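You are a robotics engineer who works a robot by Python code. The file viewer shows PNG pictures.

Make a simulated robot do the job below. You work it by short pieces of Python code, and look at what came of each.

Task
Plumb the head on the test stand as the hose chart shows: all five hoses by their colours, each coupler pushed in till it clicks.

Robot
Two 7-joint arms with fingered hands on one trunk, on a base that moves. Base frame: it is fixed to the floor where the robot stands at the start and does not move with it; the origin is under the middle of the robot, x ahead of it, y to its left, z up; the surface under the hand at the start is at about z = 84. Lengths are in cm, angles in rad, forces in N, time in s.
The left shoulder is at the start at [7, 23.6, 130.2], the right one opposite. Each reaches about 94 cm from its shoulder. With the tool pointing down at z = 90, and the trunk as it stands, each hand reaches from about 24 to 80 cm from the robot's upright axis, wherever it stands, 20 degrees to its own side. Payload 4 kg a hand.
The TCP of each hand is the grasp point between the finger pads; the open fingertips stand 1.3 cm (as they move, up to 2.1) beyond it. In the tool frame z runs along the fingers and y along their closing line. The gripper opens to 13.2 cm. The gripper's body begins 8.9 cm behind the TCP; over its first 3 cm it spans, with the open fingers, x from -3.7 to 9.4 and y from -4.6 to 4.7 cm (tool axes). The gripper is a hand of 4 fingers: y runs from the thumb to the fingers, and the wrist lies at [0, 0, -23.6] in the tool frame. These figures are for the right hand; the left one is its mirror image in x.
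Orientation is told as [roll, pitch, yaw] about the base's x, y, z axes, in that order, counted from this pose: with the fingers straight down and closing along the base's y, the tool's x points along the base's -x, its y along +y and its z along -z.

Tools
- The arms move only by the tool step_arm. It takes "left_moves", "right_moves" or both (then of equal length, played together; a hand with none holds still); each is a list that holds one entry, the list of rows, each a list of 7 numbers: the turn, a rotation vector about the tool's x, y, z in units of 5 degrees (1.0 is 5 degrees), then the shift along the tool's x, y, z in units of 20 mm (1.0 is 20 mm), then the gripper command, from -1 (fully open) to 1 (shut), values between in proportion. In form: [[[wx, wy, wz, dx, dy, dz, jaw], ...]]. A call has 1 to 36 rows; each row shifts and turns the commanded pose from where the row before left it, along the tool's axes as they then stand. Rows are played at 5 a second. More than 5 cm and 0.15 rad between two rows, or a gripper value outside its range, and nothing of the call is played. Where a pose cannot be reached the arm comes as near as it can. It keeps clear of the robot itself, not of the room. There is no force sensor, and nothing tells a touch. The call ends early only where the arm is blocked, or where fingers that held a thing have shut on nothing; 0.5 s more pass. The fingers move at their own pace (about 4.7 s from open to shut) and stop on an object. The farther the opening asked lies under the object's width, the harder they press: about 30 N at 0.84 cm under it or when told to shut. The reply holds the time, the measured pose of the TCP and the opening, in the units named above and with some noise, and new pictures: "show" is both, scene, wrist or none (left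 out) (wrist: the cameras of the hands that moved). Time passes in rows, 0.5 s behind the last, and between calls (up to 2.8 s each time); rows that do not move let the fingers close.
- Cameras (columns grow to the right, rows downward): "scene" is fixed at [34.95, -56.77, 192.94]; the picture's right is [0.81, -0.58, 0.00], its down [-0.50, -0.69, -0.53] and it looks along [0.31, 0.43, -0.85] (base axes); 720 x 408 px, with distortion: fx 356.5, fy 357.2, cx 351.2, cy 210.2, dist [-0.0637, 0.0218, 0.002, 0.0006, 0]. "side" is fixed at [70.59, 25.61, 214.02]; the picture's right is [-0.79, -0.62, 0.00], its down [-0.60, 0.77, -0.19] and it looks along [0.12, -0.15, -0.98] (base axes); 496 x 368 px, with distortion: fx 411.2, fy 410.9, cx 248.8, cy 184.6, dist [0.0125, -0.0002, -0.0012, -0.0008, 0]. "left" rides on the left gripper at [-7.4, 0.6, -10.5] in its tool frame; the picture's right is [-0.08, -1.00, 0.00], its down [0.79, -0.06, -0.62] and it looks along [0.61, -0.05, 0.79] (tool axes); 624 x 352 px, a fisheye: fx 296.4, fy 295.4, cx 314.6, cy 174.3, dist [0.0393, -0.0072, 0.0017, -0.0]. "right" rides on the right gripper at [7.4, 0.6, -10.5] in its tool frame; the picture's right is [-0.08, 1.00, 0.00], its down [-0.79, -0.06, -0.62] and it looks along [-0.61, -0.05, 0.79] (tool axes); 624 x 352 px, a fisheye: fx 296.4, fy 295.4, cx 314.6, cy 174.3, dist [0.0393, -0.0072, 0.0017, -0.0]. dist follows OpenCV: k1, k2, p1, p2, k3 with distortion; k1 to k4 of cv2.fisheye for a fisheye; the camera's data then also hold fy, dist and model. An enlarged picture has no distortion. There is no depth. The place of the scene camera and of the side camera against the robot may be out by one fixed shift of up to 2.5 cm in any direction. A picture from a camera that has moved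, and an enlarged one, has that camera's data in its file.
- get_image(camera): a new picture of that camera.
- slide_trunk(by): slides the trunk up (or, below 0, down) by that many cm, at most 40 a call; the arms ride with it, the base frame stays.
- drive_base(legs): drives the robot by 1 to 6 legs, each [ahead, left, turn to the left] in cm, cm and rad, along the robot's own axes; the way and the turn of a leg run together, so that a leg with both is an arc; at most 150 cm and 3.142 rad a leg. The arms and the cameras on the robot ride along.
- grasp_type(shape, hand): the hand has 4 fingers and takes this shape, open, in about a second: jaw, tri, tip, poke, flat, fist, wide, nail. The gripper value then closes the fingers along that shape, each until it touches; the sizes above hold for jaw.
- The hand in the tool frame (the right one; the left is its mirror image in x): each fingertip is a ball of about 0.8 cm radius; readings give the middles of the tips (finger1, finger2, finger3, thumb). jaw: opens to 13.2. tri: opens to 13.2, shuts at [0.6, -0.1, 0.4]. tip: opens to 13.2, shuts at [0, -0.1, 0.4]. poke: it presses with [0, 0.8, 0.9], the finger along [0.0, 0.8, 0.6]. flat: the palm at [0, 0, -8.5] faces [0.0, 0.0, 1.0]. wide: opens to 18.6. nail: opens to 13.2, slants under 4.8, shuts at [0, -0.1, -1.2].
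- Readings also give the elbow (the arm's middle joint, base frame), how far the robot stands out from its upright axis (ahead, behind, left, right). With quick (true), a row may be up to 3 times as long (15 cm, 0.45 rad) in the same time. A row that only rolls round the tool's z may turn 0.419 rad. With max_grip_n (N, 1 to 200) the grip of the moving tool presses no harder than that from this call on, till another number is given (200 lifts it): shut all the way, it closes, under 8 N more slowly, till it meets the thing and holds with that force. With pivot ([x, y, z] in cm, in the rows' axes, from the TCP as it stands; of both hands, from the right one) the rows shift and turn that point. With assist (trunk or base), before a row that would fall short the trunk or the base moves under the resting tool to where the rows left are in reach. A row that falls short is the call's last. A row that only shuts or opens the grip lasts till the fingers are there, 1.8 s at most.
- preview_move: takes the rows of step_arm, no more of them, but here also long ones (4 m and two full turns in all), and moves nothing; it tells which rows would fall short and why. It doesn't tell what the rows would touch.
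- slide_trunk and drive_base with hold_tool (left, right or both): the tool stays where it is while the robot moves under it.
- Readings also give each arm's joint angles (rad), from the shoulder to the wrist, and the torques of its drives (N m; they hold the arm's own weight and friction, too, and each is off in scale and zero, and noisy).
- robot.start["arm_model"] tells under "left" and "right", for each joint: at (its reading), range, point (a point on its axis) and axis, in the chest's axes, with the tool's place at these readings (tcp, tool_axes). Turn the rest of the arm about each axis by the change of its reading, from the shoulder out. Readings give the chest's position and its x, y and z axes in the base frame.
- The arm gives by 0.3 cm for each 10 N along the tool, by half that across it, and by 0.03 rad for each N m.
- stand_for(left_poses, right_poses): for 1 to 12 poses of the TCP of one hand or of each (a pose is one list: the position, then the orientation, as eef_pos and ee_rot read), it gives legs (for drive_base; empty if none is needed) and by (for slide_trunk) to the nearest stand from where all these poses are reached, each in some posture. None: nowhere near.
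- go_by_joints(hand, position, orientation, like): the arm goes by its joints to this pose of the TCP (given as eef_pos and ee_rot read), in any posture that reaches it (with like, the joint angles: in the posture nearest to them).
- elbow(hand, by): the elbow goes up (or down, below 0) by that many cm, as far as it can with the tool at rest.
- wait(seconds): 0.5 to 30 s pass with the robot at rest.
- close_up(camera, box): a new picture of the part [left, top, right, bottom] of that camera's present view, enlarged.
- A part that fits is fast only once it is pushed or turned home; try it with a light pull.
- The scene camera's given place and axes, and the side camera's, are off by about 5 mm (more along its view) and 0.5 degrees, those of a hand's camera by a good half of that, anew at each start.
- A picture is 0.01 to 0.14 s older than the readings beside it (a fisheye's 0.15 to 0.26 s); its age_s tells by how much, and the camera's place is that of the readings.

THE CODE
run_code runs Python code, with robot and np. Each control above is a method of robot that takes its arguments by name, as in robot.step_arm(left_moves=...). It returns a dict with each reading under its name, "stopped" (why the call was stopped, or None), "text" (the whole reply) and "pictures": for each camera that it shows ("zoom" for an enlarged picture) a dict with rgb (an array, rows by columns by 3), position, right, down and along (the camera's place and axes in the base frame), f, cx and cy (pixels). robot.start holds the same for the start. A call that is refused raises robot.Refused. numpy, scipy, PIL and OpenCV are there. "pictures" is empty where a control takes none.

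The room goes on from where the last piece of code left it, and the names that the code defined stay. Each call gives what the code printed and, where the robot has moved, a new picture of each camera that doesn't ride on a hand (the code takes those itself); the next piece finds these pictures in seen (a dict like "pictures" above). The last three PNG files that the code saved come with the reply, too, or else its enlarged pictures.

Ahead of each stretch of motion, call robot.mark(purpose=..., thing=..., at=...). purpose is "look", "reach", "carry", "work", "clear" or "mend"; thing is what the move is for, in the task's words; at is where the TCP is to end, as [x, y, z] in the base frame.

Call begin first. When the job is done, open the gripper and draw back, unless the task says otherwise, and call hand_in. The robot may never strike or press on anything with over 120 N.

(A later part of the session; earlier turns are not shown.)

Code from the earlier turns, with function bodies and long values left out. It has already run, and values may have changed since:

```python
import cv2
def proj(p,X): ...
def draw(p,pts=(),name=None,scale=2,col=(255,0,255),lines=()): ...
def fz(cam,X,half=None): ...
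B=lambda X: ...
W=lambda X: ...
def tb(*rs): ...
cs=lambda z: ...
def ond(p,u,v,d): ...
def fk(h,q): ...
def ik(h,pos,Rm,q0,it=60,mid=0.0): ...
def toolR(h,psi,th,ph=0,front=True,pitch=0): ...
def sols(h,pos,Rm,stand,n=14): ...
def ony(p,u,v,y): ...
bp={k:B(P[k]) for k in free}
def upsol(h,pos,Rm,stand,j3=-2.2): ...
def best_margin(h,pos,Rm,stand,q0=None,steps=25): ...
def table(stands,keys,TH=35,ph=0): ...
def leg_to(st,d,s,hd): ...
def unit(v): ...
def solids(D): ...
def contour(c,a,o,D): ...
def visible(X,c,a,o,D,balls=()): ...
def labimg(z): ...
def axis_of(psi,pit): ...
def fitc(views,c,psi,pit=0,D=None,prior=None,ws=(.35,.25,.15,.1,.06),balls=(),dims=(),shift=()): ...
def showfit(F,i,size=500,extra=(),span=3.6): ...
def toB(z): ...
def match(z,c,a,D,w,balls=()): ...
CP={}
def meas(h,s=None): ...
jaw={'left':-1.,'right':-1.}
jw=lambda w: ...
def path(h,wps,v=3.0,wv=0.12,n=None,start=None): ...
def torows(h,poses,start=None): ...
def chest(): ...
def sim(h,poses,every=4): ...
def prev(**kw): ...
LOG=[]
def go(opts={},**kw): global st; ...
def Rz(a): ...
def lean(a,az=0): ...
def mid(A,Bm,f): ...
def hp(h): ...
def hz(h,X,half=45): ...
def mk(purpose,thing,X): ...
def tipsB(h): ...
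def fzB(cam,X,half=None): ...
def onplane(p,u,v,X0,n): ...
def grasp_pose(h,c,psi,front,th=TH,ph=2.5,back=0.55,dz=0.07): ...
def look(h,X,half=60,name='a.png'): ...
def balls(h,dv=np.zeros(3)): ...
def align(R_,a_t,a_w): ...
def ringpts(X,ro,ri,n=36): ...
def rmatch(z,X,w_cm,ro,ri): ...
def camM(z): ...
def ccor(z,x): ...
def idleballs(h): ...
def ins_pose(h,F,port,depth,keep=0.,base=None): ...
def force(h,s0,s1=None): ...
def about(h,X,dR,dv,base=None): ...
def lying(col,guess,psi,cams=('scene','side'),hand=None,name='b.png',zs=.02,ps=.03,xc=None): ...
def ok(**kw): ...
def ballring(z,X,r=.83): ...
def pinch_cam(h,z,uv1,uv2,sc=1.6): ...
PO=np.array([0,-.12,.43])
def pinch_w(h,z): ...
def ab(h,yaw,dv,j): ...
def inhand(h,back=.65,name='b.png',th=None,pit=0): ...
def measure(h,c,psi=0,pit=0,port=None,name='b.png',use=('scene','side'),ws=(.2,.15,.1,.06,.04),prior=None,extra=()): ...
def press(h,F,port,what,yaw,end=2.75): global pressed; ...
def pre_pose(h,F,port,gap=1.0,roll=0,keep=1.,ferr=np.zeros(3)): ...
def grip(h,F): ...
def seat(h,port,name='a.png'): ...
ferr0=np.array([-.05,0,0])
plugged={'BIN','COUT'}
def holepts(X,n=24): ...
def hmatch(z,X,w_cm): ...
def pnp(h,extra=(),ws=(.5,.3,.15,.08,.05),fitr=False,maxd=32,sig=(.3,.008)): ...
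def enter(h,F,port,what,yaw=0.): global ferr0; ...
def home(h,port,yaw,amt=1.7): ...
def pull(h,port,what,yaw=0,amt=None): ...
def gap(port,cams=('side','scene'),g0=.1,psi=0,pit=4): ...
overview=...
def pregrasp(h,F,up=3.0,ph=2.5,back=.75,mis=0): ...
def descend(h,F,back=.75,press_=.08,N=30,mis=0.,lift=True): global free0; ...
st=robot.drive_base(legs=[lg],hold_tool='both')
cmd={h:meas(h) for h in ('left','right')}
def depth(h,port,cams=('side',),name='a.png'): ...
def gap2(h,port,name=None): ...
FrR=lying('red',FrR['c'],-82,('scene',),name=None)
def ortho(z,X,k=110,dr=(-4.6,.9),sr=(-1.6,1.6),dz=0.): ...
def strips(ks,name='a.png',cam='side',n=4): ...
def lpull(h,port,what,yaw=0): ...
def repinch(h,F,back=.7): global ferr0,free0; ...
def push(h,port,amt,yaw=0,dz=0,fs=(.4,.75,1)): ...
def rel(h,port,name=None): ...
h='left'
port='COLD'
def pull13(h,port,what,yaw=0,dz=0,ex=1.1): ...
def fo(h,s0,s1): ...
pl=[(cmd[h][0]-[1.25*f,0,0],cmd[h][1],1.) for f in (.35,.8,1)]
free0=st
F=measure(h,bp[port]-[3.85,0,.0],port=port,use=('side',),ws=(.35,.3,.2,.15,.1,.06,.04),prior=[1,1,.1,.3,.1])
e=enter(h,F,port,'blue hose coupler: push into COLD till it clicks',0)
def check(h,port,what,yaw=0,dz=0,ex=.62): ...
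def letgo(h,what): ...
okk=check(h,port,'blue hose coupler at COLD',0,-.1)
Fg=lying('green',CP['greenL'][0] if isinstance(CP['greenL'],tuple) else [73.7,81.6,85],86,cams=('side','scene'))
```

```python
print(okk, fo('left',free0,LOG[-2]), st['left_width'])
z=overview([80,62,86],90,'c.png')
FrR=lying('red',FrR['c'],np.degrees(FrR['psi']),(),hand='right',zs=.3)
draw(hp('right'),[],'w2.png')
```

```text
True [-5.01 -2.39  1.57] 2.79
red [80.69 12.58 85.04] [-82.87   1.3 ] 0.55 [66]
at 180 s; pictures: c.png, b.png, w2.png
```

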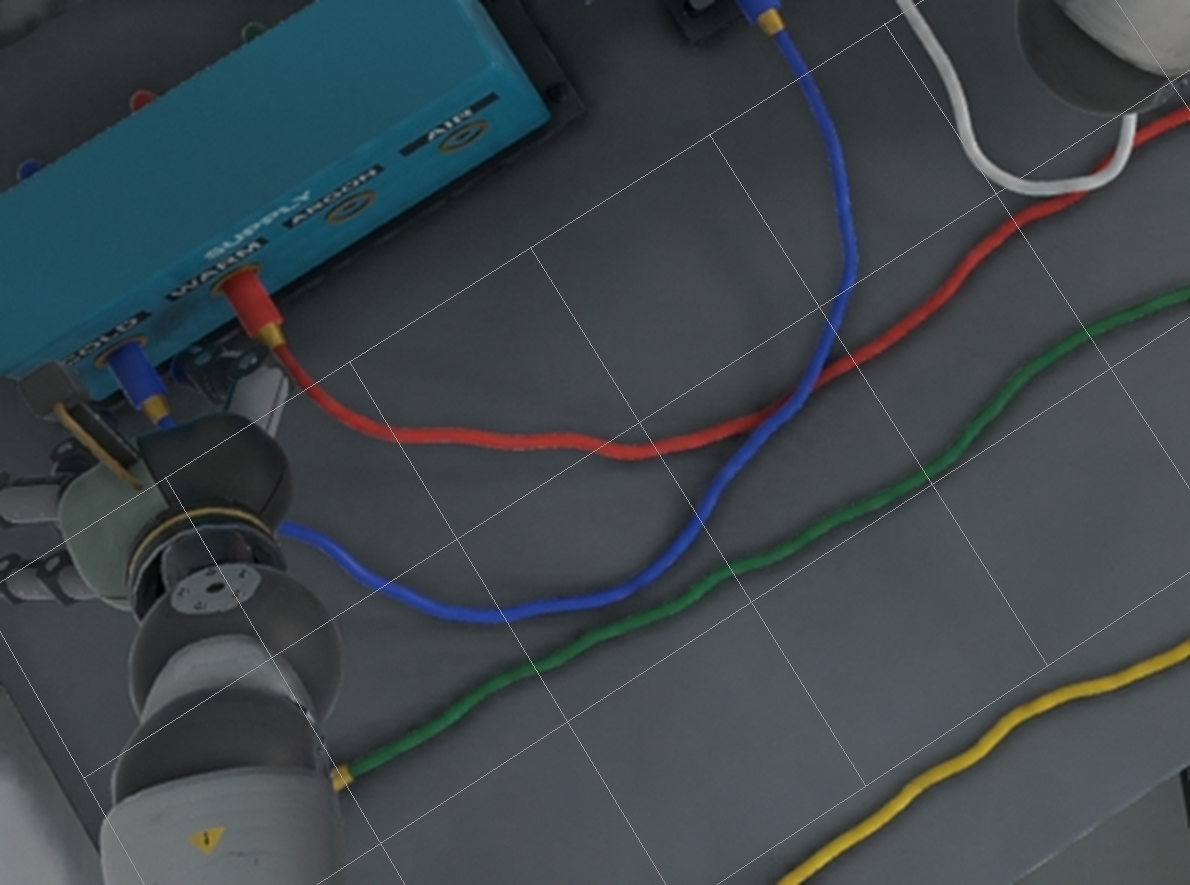

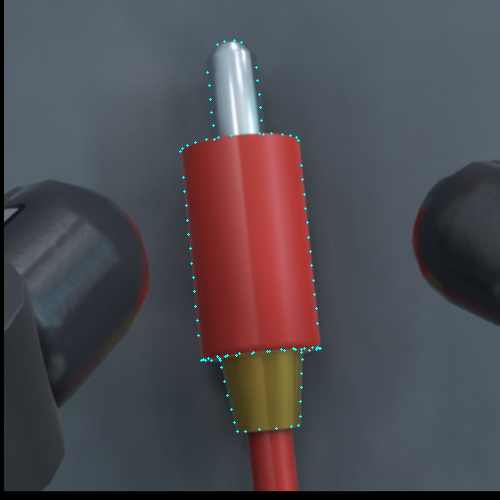

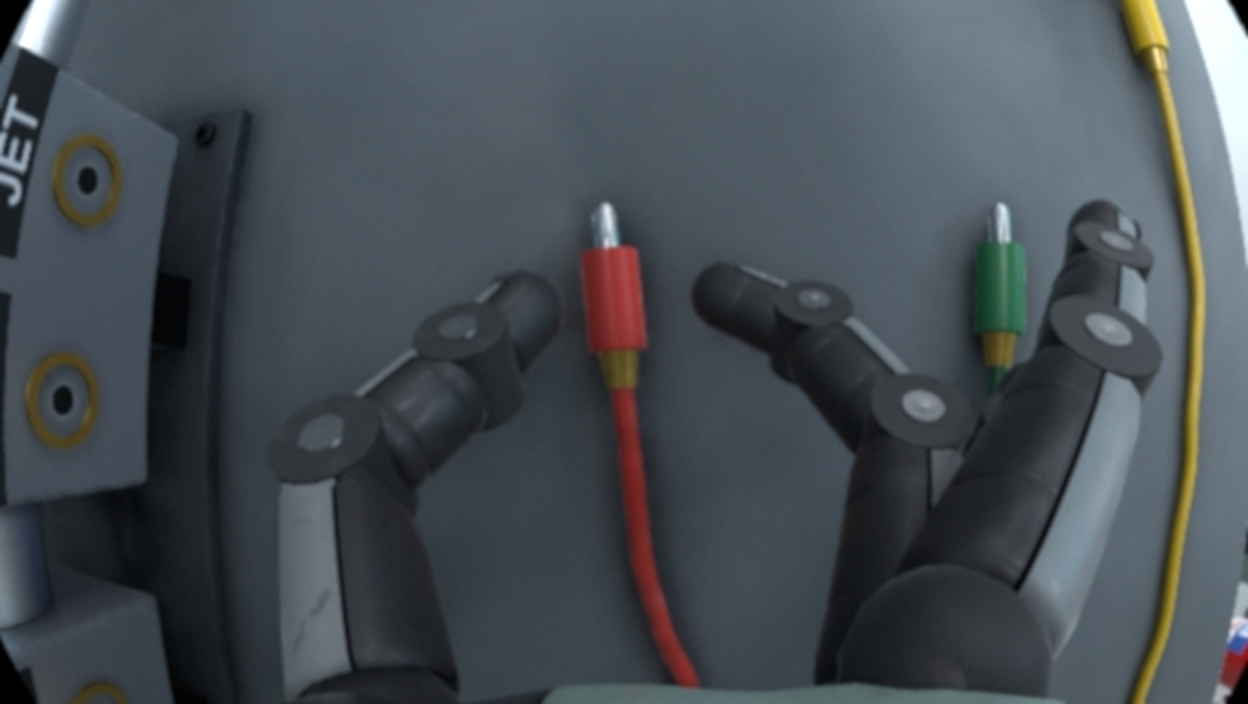

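```python
print(tipsB('right'))
TH=42; h='right'
mk('reach','red hose, free coupler',cmd[h][0]-[0,0,3]); Fi=descend(h,FrR,mis=2)
```

```text
[[70.29 11.51 91.32]
 [78.17 12.87 88.16]
 [70.12 14.82 88.12]
 [82.7  13.2  88.03]]
correct [ 0.04  0.26 -3.24] 0.5456117983896993
right t 184.0 rows 11 at [80.25 13.58 87.9 ] err [-0.1  -0.06  0.21] [-0.09 -0.08  0.18] w 1.01 tips [[2.27, 7.59, 0.48], [0.06, 1.0, 0.49], [-2.33, 7.97, 0.27], [-0.06, -1.63, 0.28]]
   q [1.494, 0.105, -2.55, 1.496, -1.306, 0.119, 0.094] tq [20.24, -0.45, 2.52, -1.16, -1.73, 0.32, -0.11] elbow [ 79.01  18.68 134.54] chest z 140.15
["right joints allow a turn about the tool's z of: [2.967, -2.967]"]
F [-0.19  0.06  1.08]
in hand [80.57 12.65 87.26] [-81.55   1.49] rms 0.48 [51] pinch back 0.67 up 0.32
at 184 s; pictures: scene, side, b.png
```

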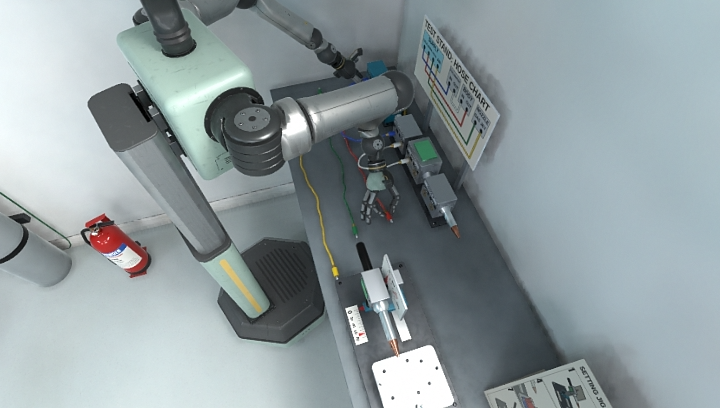

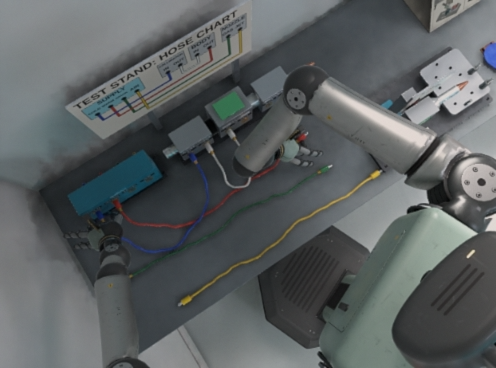

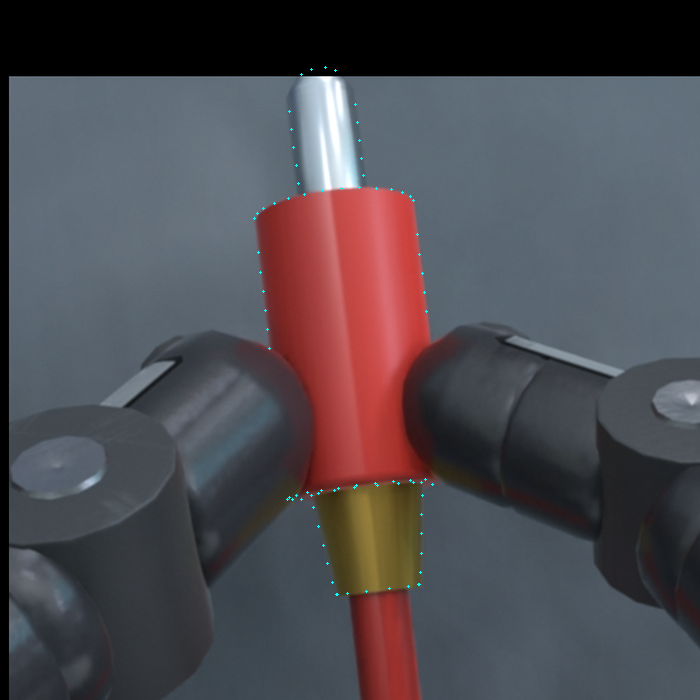

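```python
h='right'; port='BOUT'
pi_,Ri=pre_pose(h,Fi,port,gap=1.1,roll=-2,keep=0,ferr=meas(h)[0]-cmd[h][0]); p0,Rs=cmd[h]
wr=[(np.array([82.,16.5,92.]),mid(Rs,Ri,.25),1.),(np.array([86.3,23.,92.4]),mid(Rs,Ri,.8),1.),(pi_,Ri,1.)]
gpL,RgL=pregrasp('left',Fg,up=3,mis=2); pl0,RL0=cmd['left']
wl=[(pl0+[-.3,0,3.],RL0,None),(np.array([86.,78.,96.]),mid(RL0,RgL,.25),None),(np.array([76.,80.,93.]),mid(RL0,RgL,.85),None),(gpL,RgL,None)]
a=path('left',wl); n=len(a); b=path('right',wr,n=n); print(n,len(path('right',wr)),pi_,gpL)
sim('left',a); sim('right',b); print(ok(left=a,right=b))
```

```text
16 13 [89.56 24.76 91.13] [73.4  80.74 88.33]
0 [ 1.45  0.57 -2.25  1.23 -0.2  -0.23 -2.8 ] err 0.000 elbow [ 50.2   77.92 134.65] wrist [ 71.57  75.86 116.37]
4 [ 1.45  0.71 -2.05  1.53 -0.49 -0.62 -2.53] err 0.000 elbow [ 46.49  80.65 135.38] wrist [ 68.95  72.61 120.36]
8 [ 1.28  0.68 -1.77  1.55 -0.95 -0.93 -2.01] err 0.000 elbow [ 46.81  79.49 131.31] wrist [ 70.38  68.64 120.28]
12 [ 1.12  0.54 -1.54  1.35 -1.44 -1.06 -1.43] err 0.000 elbow [ 49.19  75.77 126.61] wrist [ 74.38  66.43 118.07]
15 [ 1.1   0.43 -1.64  1.13 -1.44 -0.97 -1.21] err 0.000 elbow [ 51.27  72.92 125.12] wrist [ 75.89  66.25 113.11]
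0 [ 1.49  0.11 -2.52  1.49 -1.34  0.09  0.05] err 0.000 elbow [ 79.07  18.58 134.78] wrist [ 78.13  34.89 111.8 ]
4 [ 1.54  0.12 -2.42  1.66 -1.46 -0.16 -0.11] err 0.000 elbow [ 79.3   18.65 136.64] wrist [ 74.34  36.51 115.4 ]
8 [ 1.54  0.11 -2.4   1.75 -1.47 -0.41 -0.31] err 0.000 elbow [ 79.21  18.88 136.61] wrist [ 71.59  36.3  115.78]
12 [ 1.54  0.2  -2.38  1.82 -1.38 -0.7  -0.67] err 0.000 elbow [ 80.1   15.94 136.65] wrist [ 72.02  33.79 116.37]
15 [ 1.52  0.34 -2.37  1.82 -1.15 -0.87 -1.12] err 0.000 elbow [ 80.89  11.31 136.26] wrist [ 75.24  30.24 116.14]
True
at 184 s; pictures: scene, side
```

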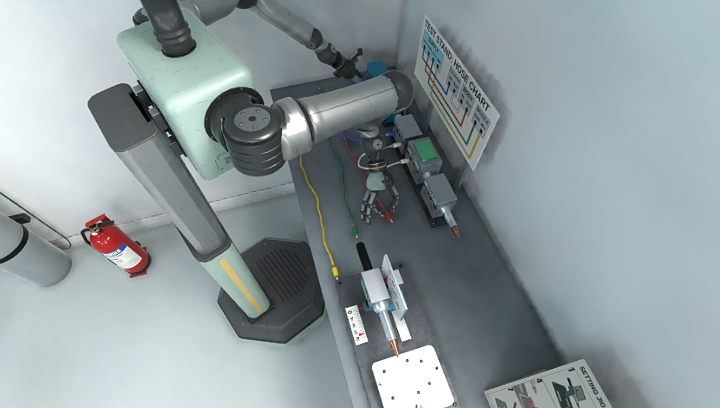

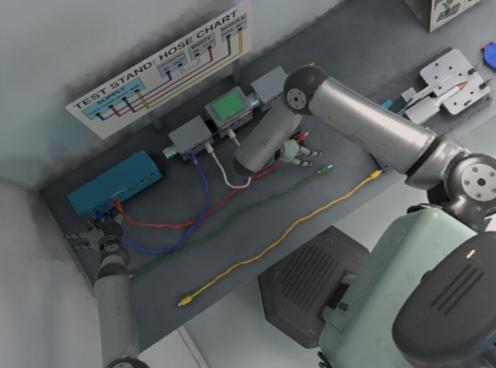

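```python
mk('carry','red hose coupler to BODY OUT (left hand goes to the green hose)',pi_); go(left=a,right=b); free0=st
F=measure(h,bp[port]-[3.9,0,0],port=port,use=(),ws=(.35,.3,.2,.15,.1,.06,.04),prior=[1,1,.3,.3,.15]); grip(h,F); print(tipsB(h))
```

```text
left t 188.4 rows 16 at [73.4  80.96 88.31] err [-0.    0.22 -0.02] [ 0.06  0.09 -0.26] w 2.72 tips [[-2.37, 9.98, -0.95], [0.0, 2.22, 0.56], [2.31, 10.07, -1.02], [0.03, -2.41, 0.39]]
   q [1.265, 0.389, -1.965, 1.192, -1.381, -0.738, -1.045] tq [19.88, 1.71, 6.76, 0.06, -0.55, -0.74, -0.2] elbow [ 53.28  72.31 128.81] chest z 139.97
right t 188.4 rows 16 at [89.41 24.84 91.1 ] err [-0.15  0.08 -0.03] [-0.21 -0.04 -0.31] w 0.99 tips [[2.27, 7.79, 0.36], [0.06, 1.0, 0.49], [-2.31, 7.86, 0.4], [-0.05, -1.73, 0.29]]
   q [1.63, 0.182, -2.557, 1.852, -1.073, -0.766, -0.949] tq [19.77, -0.53, 3.62, -0.76, -1.12, -0.41, -0.04] elbow [ 80.36  16.3  139.25] chest z 139.97
["left joints allow a turn about the tool's z of: [2.094, -6.283]", "right joints allow a turn about the tool's z of: [6.283, -1.92]"]
pnp right [0.11 0.01 0.06] [-0.36 -0.04 -0.02] {'COUT': 36, 'BIN': 36, 'BOUT': 52, 'GAS': 54, 'JET': 45} {'BOUT': 24, 'GAS': 24, 'JET': 24} [] rms 0.74
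fit [90.46 24.9  90.49] [-0.95  1.47] rms 0.60 [49] tip [-1.2   0.03 -0.12]
pinch back 0.70 up 0.38
[[90.88 17.07 92.95]
 [89.71 23.8  90.85]
 [87.42 16.97 89.95]
 [89.67 26.53 90.7 ]]
at 189 s; pictures: scene, side, b.png
```

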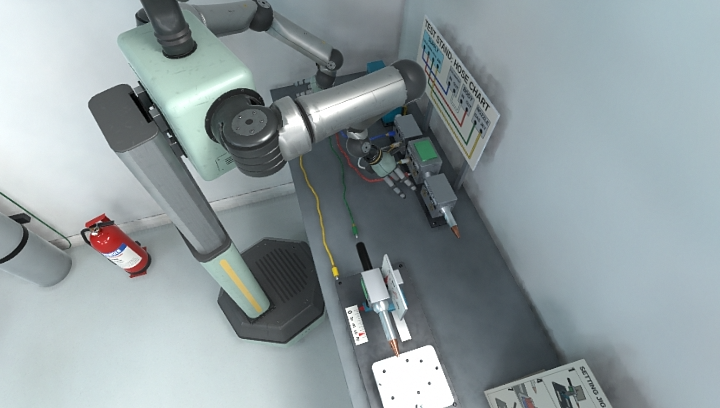

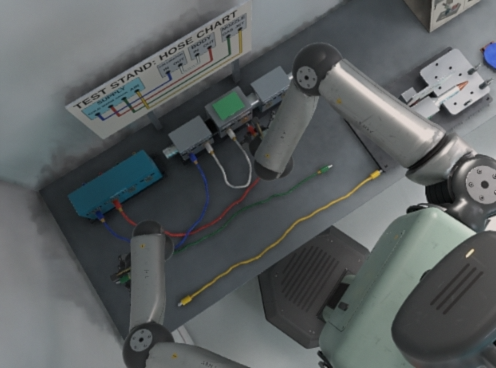

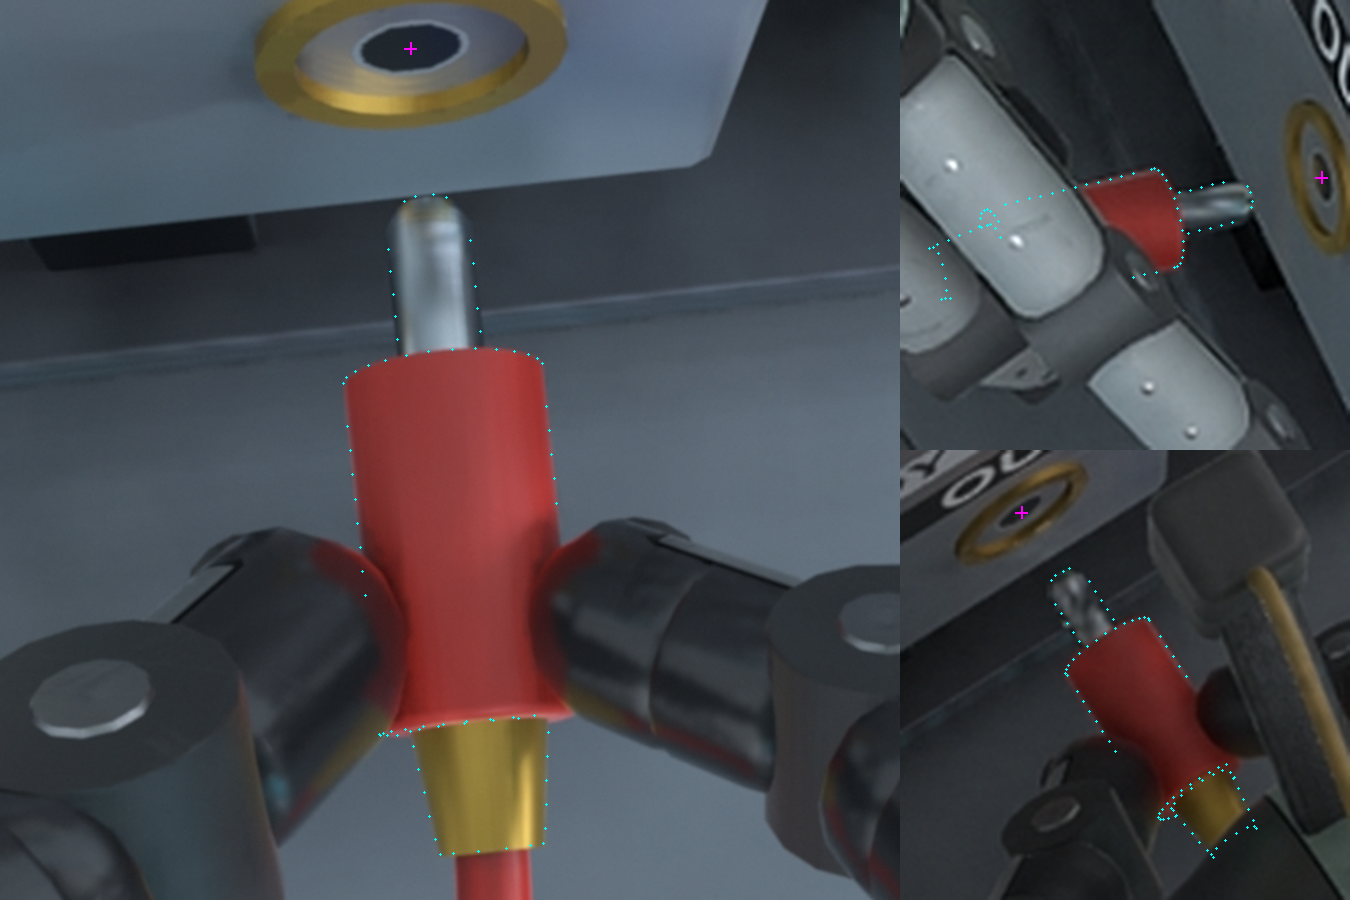

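```python
F=measure(h,F['c'],F['psi'],F['pit'],port=port,use=('scene','side'),prior=[1,1,.3,.3,.15],name=None)
e=enter(h,F,port,'red hose coupler: push into BODY OUT till it clicks',-1.); print(e)
if e:
    plugged.add(port)
    push(h,port,1.9,-1.5,0.0,fs=(.3,.58,.82,1)); gap2(h,port,'w1.png'); print(tipsB(h)); rel(h,port)
```

```text
pnp right [0.11 0.01 0.06] [-0.36 -0.06 -0.02] {'COUT': 34, 'BIN': 36, 'BOUT': 52, 'GAS': 54, 'JET': 44} {'BOUT': 24, 'GAS': 24, 'JET': 24} [] rms 0.74
fit [90.46 24.9  90.51] [-0.87  1.46] rms 0.53 [51, 25, 49] tip [-1.21  0.03 -0.1 ]
right t 190.4 rows 6 at [91.35 24.71 91.35] err [-0.34 -0.03  0.02] [-0.24  0.16 -0.07] w 0.99 tips [[2.27, 7.79, 0.36], [0.05, 0.87, 0.44], [-2.31, 7.86, 0.4], [-0.1, -1.57, 0.3]]
   q [1.566, 0.353, -2.391, 1.798, -1.084, -0.801, -1.192] tq [22.08, 1.03, 4.43, -2.87, -1.03, -1.28, -0.1] elbow [ 80.9   10.68 137.4 ] chest z 140.06
["right joints allow a turn about the tool's z of: [6.283, -1.92]"]
F [ 5.28  1.24 -0.84] lag [-0.19 -0.1   0.06]
True
right t 191.7 rows 4 at [92.29 24.88 91.29] err [-1.29  0.07 -0.04] [-0.05  0.68  0.26] w 1.07 tips [[2.27, 7.79, 0.36], [-0.03, 0.98, 0.35], [-2.31, 7.86, 0.4], [-0.01, -1.53, 0.17]]
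   q [1.492, 0.436, -2.255, 1.745, -1.115, -0.827, -1.314] tq [29.12, 3.04, 6.25, -12.07, -1.16, -4.29, 0.05] elbow [ 81.18   8.45 135.77] chest z 139.94
["right joints allow a turn about the tool's z of: [6.283, -1.745]"]
F [26.15  2.73 -5.38]
pnp right [ 0.09  0.05 -0.02] [-0.26  0.08 -0.19] {'COUT': 31, 'BIN': 39, 'BOUT': 43, 'GAS': 24, 'JET': 48} {'GAS': 6, 'JET': 18} [] rms 1.06
gap hand -0.007 side -0.023 [53] [33]
[[93.69 17.08 93.06]
 [92.41 23.87 91.08]
 [90.12 17.05 90.2 ]
 [92.51 26.38 91.02]]
pnp right [ 0.08  0.05 -0.02] [-0.26  0.09 -0.17] {'COUT': 31, 'BIN': 40, 'BOUT': 38, 'GAS': 24, 'JET': 49} {'GAS': 6, 'JET': 18} [] rms 1.05
front [-0.    0.04 -0.16] [-0.31 -0.01] [46]
pinch back 0.51 up 0.45
at 192 s; pictures: scene, side, w1.png
```

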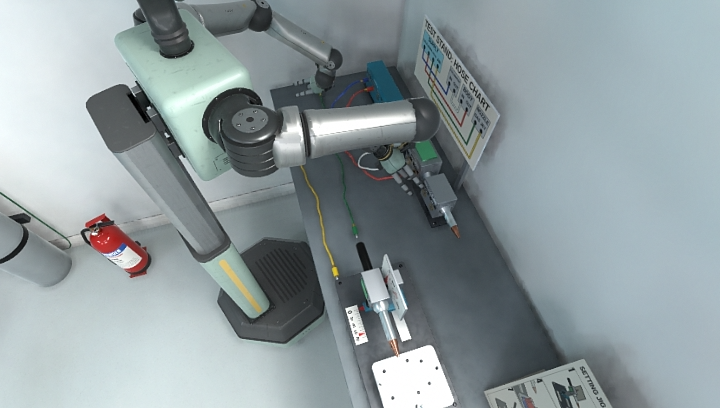

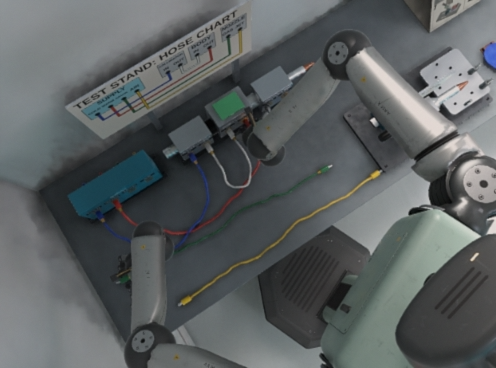

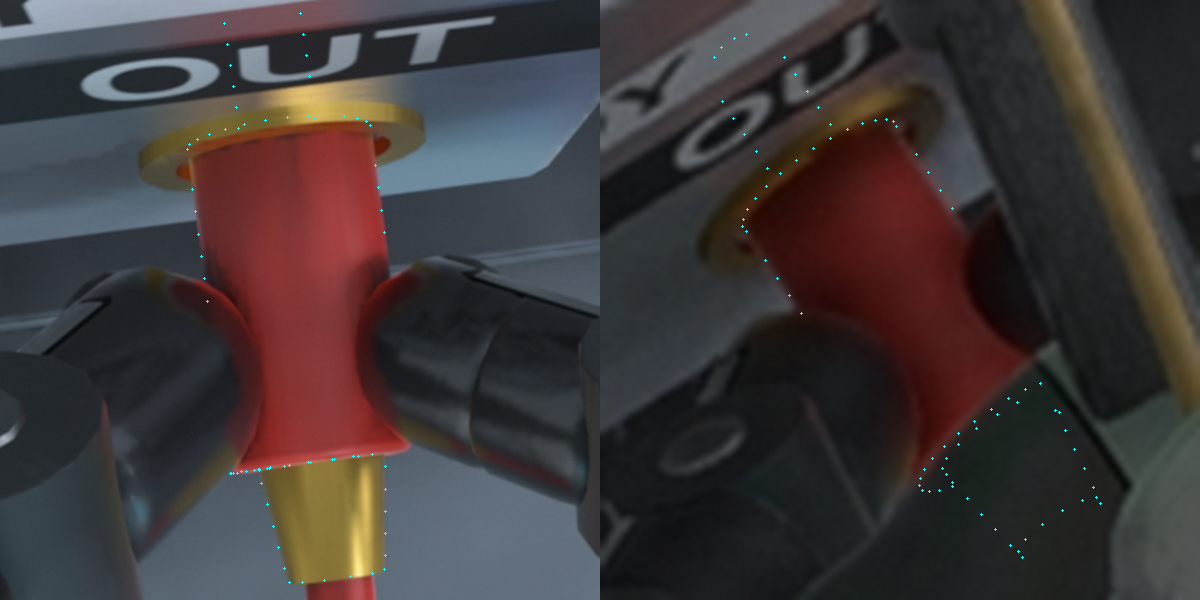

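```python
def circ(X,r,n=60):
    f=np.linspace(0,2*np.pi,n); return X+r*np.c_[0*f,np.cos(f),np.sin(f)]
def prof(z,X,r,angs,t0,t1,n=120):
    ts=np.linspace(t0,t1,n); out=[]
    lab=cv2.cvtColor((np.asarray(z['rgb'])/255).astype(np.float32),cv2.COLOR_RGB2Lab)
    for a_ in np.radians(angs):
        P=X+np.c_[ts,0*ts+r*np.sin(a_),0*ts+r*np.cos(a_)]; q=proj(z,P).astype(np.float32)
        out.append(cv2.remap(lab,q[None,:,0],q[None,:,1],cv2.INTER_LINEAR)[0])
    m=np.mean(out,0); g=np.linalg.norm(np.gradient(m,axis=0),axis=1); return ts,m,g
def peaks(ts,g,k=3):
    i=[j for j in range(1,len(g)-1) if g[j]>=g[j-1] and g[j]>g[j+1]]; i=sorted(sorted(i,key=lambda j:-g[j])[:k]); return [(round(float(ts[j]),3),round(float(g[j]),1)) for j in i]
def gap3(h,port,name='w2.png',z=None):
    X=bp[port]
    if z is None:
        x,_=pnp(h,ws=(.4,.3,.15,.08,.05),sig=(.15,.004)); z=ccor(hz(h,X-[1.6,0,0],60),x)
    from scipy.ndimage import gaussian_filter1d as gf
    ts,m,g=prof(z,X,1.24,np.arange(-40,41,5),-.35,.3); print(' ring',peaks(ts,gf(g,2)))
    ts,m,g=prof(z,X,.8,np.arange(-25,26,5),-3.2,-2.45); print(' body rear',peaks(ts,gf(g,2),1))
    ts,m,g=prof(z,X,.4,np.arange(-20,21,5),-4.2,-3.4); print(' ferrule rear',peaks(ts,gf(g,2),1))
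    if name: draw(z,[],name,1.6,col=(0,255,255),lines=[circ(X-[.1,0,0],1.248),circ(X+[.08,0,0],1.248)[:31]])
    return z
z=gap3(h,port)
```

```text
pnp right [ 0.07  0.06 -0.03] [-0.26  0.09 -0.2 ] {'COUT': 30, 'BIN': 38, 'BOUT': 39, 'GAS': 25, 'JET': 48} {'GAS': 7, 'JET': 18} [] rms 1.05
 ring [(-0.164, 4.8), (-0.011, 2.2), (0.136, 4.5)]
 body rear [(-2.809, 6.7)]
 ferrule rear [(-3.81, 8.3)]
at 192 s; pictures: w2.png
```

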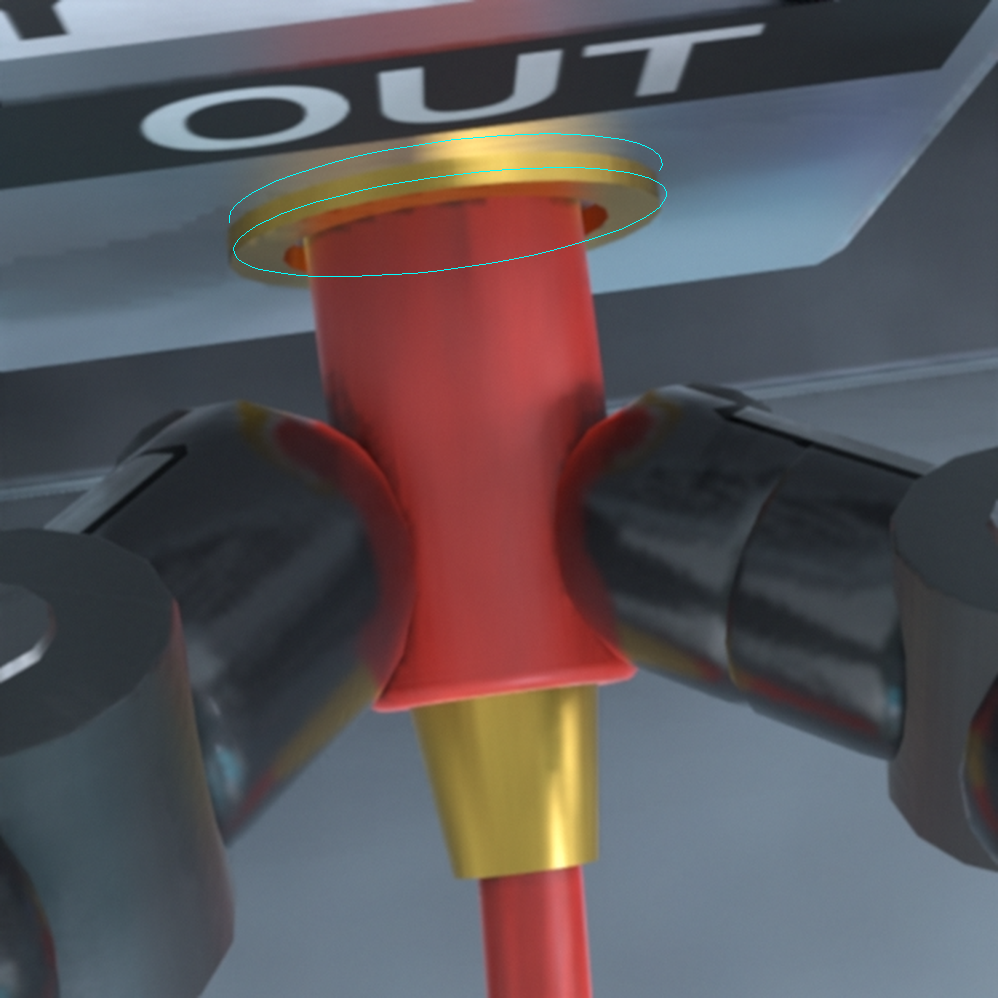

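```python
def check(h,port,what,yaw=0,dz=0,ex=.6):
    e=(meas(h)[0]-cmd[h][0])[0]-ferr0[0]; amt=-e+ex; pa=meas(h)[0]
    pl=[(*about(h,bp[port],Rz(yaw*f),[-amt*f,0,dz*f]),1.) for f in (.4,.8,1.)]
    mk('work',what+': light pull',pa); go(**{h:pl}); f_=force(h,free0); lag=(meas(h)[0]-cmd[h][0]-ferr0)
    print('F',f_,'moved',meas(h)[0]-pa,'lag',lag); gap3(h,port,'w2.png')
    return lag[0]>.15 and f_[0]<-1.5 and not st['stopped']
okk=check(h,port,'red hose coupler at BODY OUT',1.5); print(okk)
if okk: letgo(h,'red hose')
for k in ('BIN','COUT'):
    print(k); gap3(h,k,k+'.png')
```

```text
right t 192.7 rows 3 at [92.08 24.8  91.43] err [0.23 0.01 0.1 ] [-0.1  -0.41 -0.36] w 1.0 tips [[2.29, 7.72, 0.37], [-0.02, 0.97, 0.47], [-2.26, 7.68, 0.48], [0.06, -1.43, 0.23]]
   q [1.456, 0.466, -2.204, 1.775, -1.161, -0.899, -1.314] tq [16.38, -1.04, 4.63, 4.47, -0.64, 0.57, -0.09] elbow [ 81.     7.03 134.3 ] chest z 140.16
["right joints allow a turn about the tool's z of: [6.283, -1.92]"]
F [-11.03   1.07   4.8 ] moved [-0.21 -0.08  0.14] lag [ 0.39 -0.07  0.14]
pnp right [ 0.06  0.03 -0.09] [-0.23  0.12 -0.24] {'COUT': 29, 'BIN': 30, 'BOUT': 40, 'GAS': 26, 'JET': 46} {'GAS': 7, 'JET': 21} [] rms 1.03
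 ring [(-0.181, 4.5), (-0.022, 2.3), (0.147, 3.8)]
 body rear [(-2.828, 6.2)]
 ferrule rear [(-3.824, 7.2)]
True
right t 194.1 rows 1 at [91.61 24.76 91.28] err [-0.23 -0.03 -0.05] [-0.15 -0.07 -0.17] w 2.86 tips [[2.33, 10.12, -1.0], [0.04, 2.25, 0.49], [-2.26, 9.94, -0.95], [0.1, -2.5, 0.38]]
   q [1.454, 0.464, -2.204, 1.778, -1.166, -0.897, -1.309] tq [19.72, 0.15, 5.63, 0.56, -0.5, -0.54, -0.1] elbow [ 80.85   7.04 134.59] chest z 140.13
["right joints allow a turn about the tool's z of: [6.283, -1.92]"]
BIN
pnp right [ 0.07  0.12 -0.07] [-0.36 -0.05  0.04] {'COUT': 28, 'BIN': 30, 'BOUT': 25, 'GAS': 36, 'JET': 39} {'GAS': 24, 'JET': 24} [] rms 0.70
 ring [(-0.186, 2.0), (0.049, 2.7), (0.251, 2.5)]
 body rear [(-2.904, 4.9)]
 ferrule rear [(-3.588, 2.5)]
COUT
pnp right [ 0.07  0.12 -0.07] [-0.36 -0.04  0.04] {'COUT': 27, 'BIN': 30, 'BOUT': 28, 'GAS': 37, 'JET': 38} {'GAS': 24, 'JET': 24} [] rms 0.72
 ring [(-0.11, 0.9), (0.043, 1.6), (0.251, 1.7)]
 body rear [(-2.923, 3.2)]
 ferrule rear [(-3.884, 3.0)]
at 194 s; pictures: scene, side, w2.png, BIN.png, COUT.png
```

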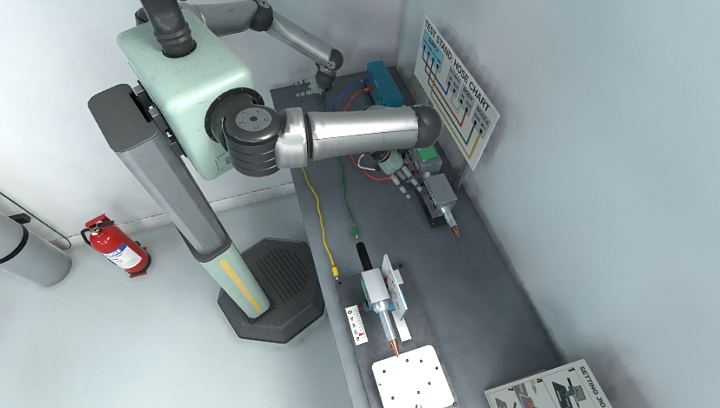

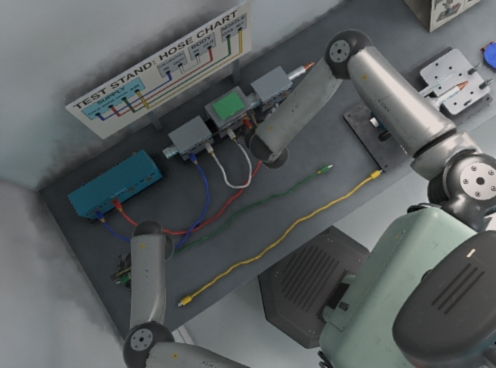

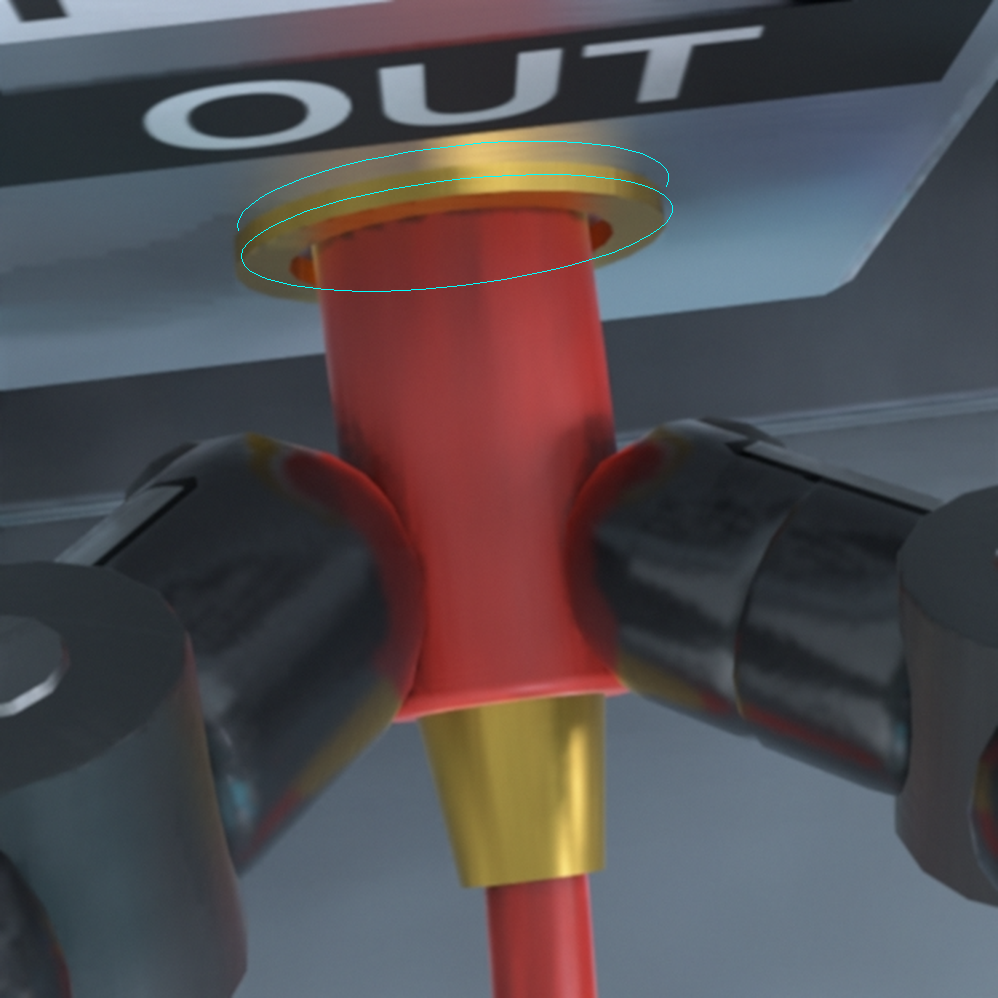

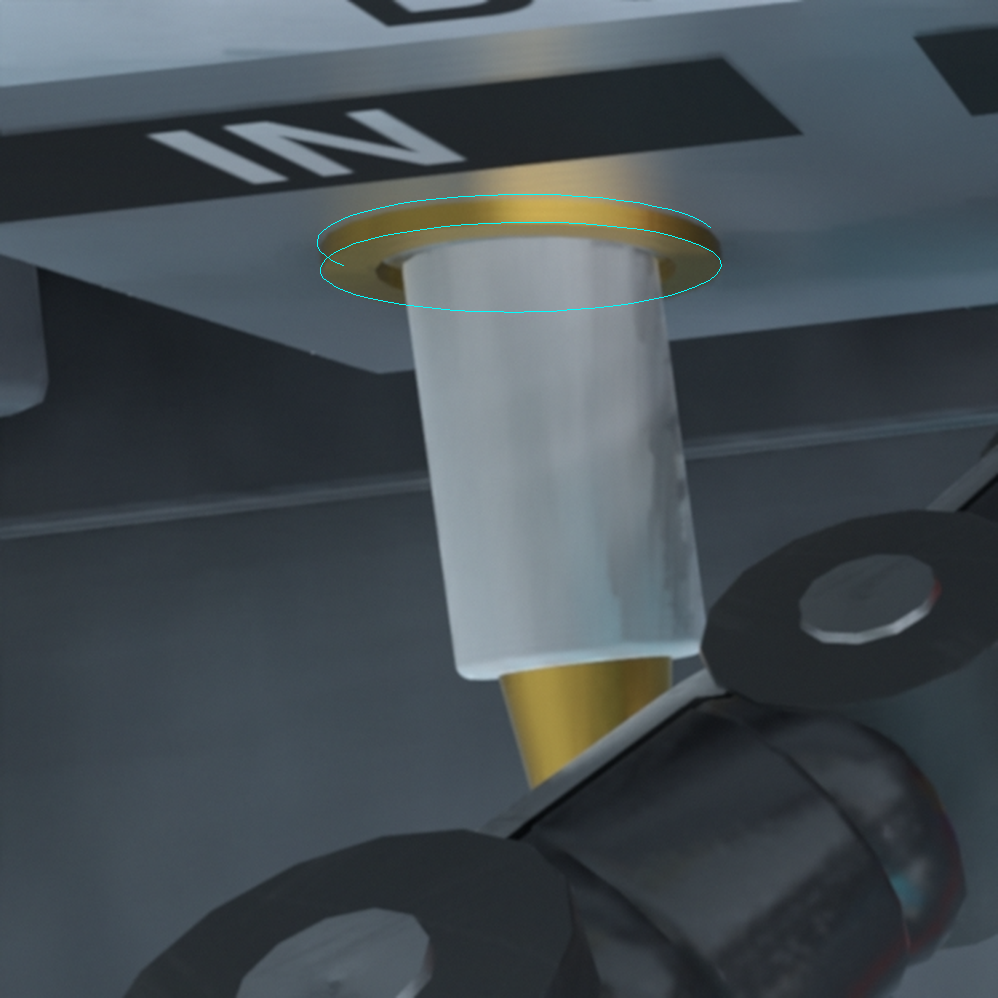

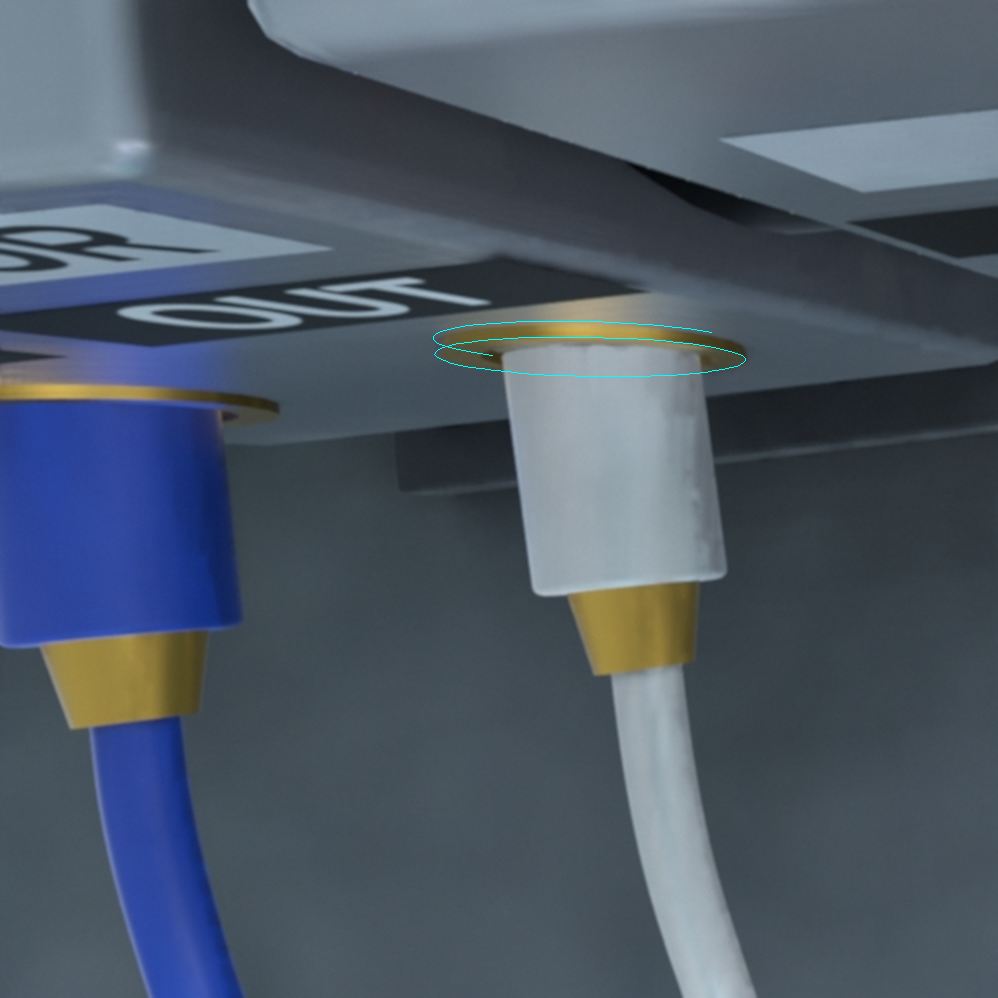

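```python
for k in ('BOUT','CIN'):
    print(k); gap3(h,k,k+'.png')
port='BIN'
def repose(h,port,roll=16,yaw=3,th=45):
    Rg=toolR(h,yaw if h=='left' else -yaw,th,roll,True); return bp[port]+[-2.3,0,-.08]-Rg@(PO+[0,-.2,0]),Rg
gp,Rg=repose(h,port,roll=17,yaw=4)
for t in ([2.3,10.1,-1.0],[-2.3,10,-1],[2.3,7.7,.4],[-2.3,7.7,.4],[0,-6.2,-4],[0,-6.2,-6],[0,5,-3]): print(t,gp+Rg@np.array(t))
p0,Rs=cmd[h]
pl=path(h,[(p0+[0,0,2.0],Rs,None),((p0+gp)/2+[-.1,0,3.0],mid(Rs,Rg,.5),None),(gp+[0,0,2.3],Rg,None)],v=2.2)
print(len(pl),ok(right=pl)); sim(h,pl)
```

```text
BOUT
pnp right [ 0.07  0.12 -0.07] [-0.36 -0.05  0.04] {'COUT': 27, 'BIN': 30, 'BOUT': 27, 'GAS': 36, 'JET': 38} {'GAS': 24, 'JET': 24} [] rms 0.70
 ring [(-0.099, 4.3), (0.054, 2.2), (0.251, 3.7)]
 body rear [(-2.784, 5.8)]
 ferrule rear [(-3.77, 6.6)]
CIN
pnp right [ 0.07  0.12 -0.07] [-0.36 -0.04  0.04] {'COUT': 29, 'BIN': 30, 'BOUT': 29, 'GAS': 36, 'JET': 38} {'GAS': 24, 'JET': 24} [] rms 0.73
 ring [(-0.306, 0.1), (-0.104, 1.5), (0.06, 0.8)]
 body rear [(-2.778, 2.9)]
 ferrule rear [(-3.75, 3.3)]
[2.3, 10.1, -1.0] [92.14 21.61 96.17]
[-2.3, 10, -1] [88.84 20.99 93.03]
[2.3, 7.7, 0.4] [93.27 23.54 94.52]
[-2.3, 7.7, 0.4] [89.96 22.82 91.41]
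[0, -6.2, -4] [89.5  37.57 91.88]
[0, -6.2, -6] [88.12 38.08 93.23]
[0, 5, -3] [89.44 26.63 94.48]
5 True
0 [ 1.46  0.49 -2.17  1.79 -1.19 -0.89 -1.34] err 0.000 elbow [ 81.01   6.36 134.77] wrist [ 78.64  29.07 118.23]
4 [ 1.45  0.09 -2.25  1.51 -1.47 -0.73 -1.13] err 0.000 elbow [ 78.63  19.7  133.86] wrist [ 75.    41.03 115.78]
at 194 s; pictures: scene, side, BOUT.png, CIN.png
```

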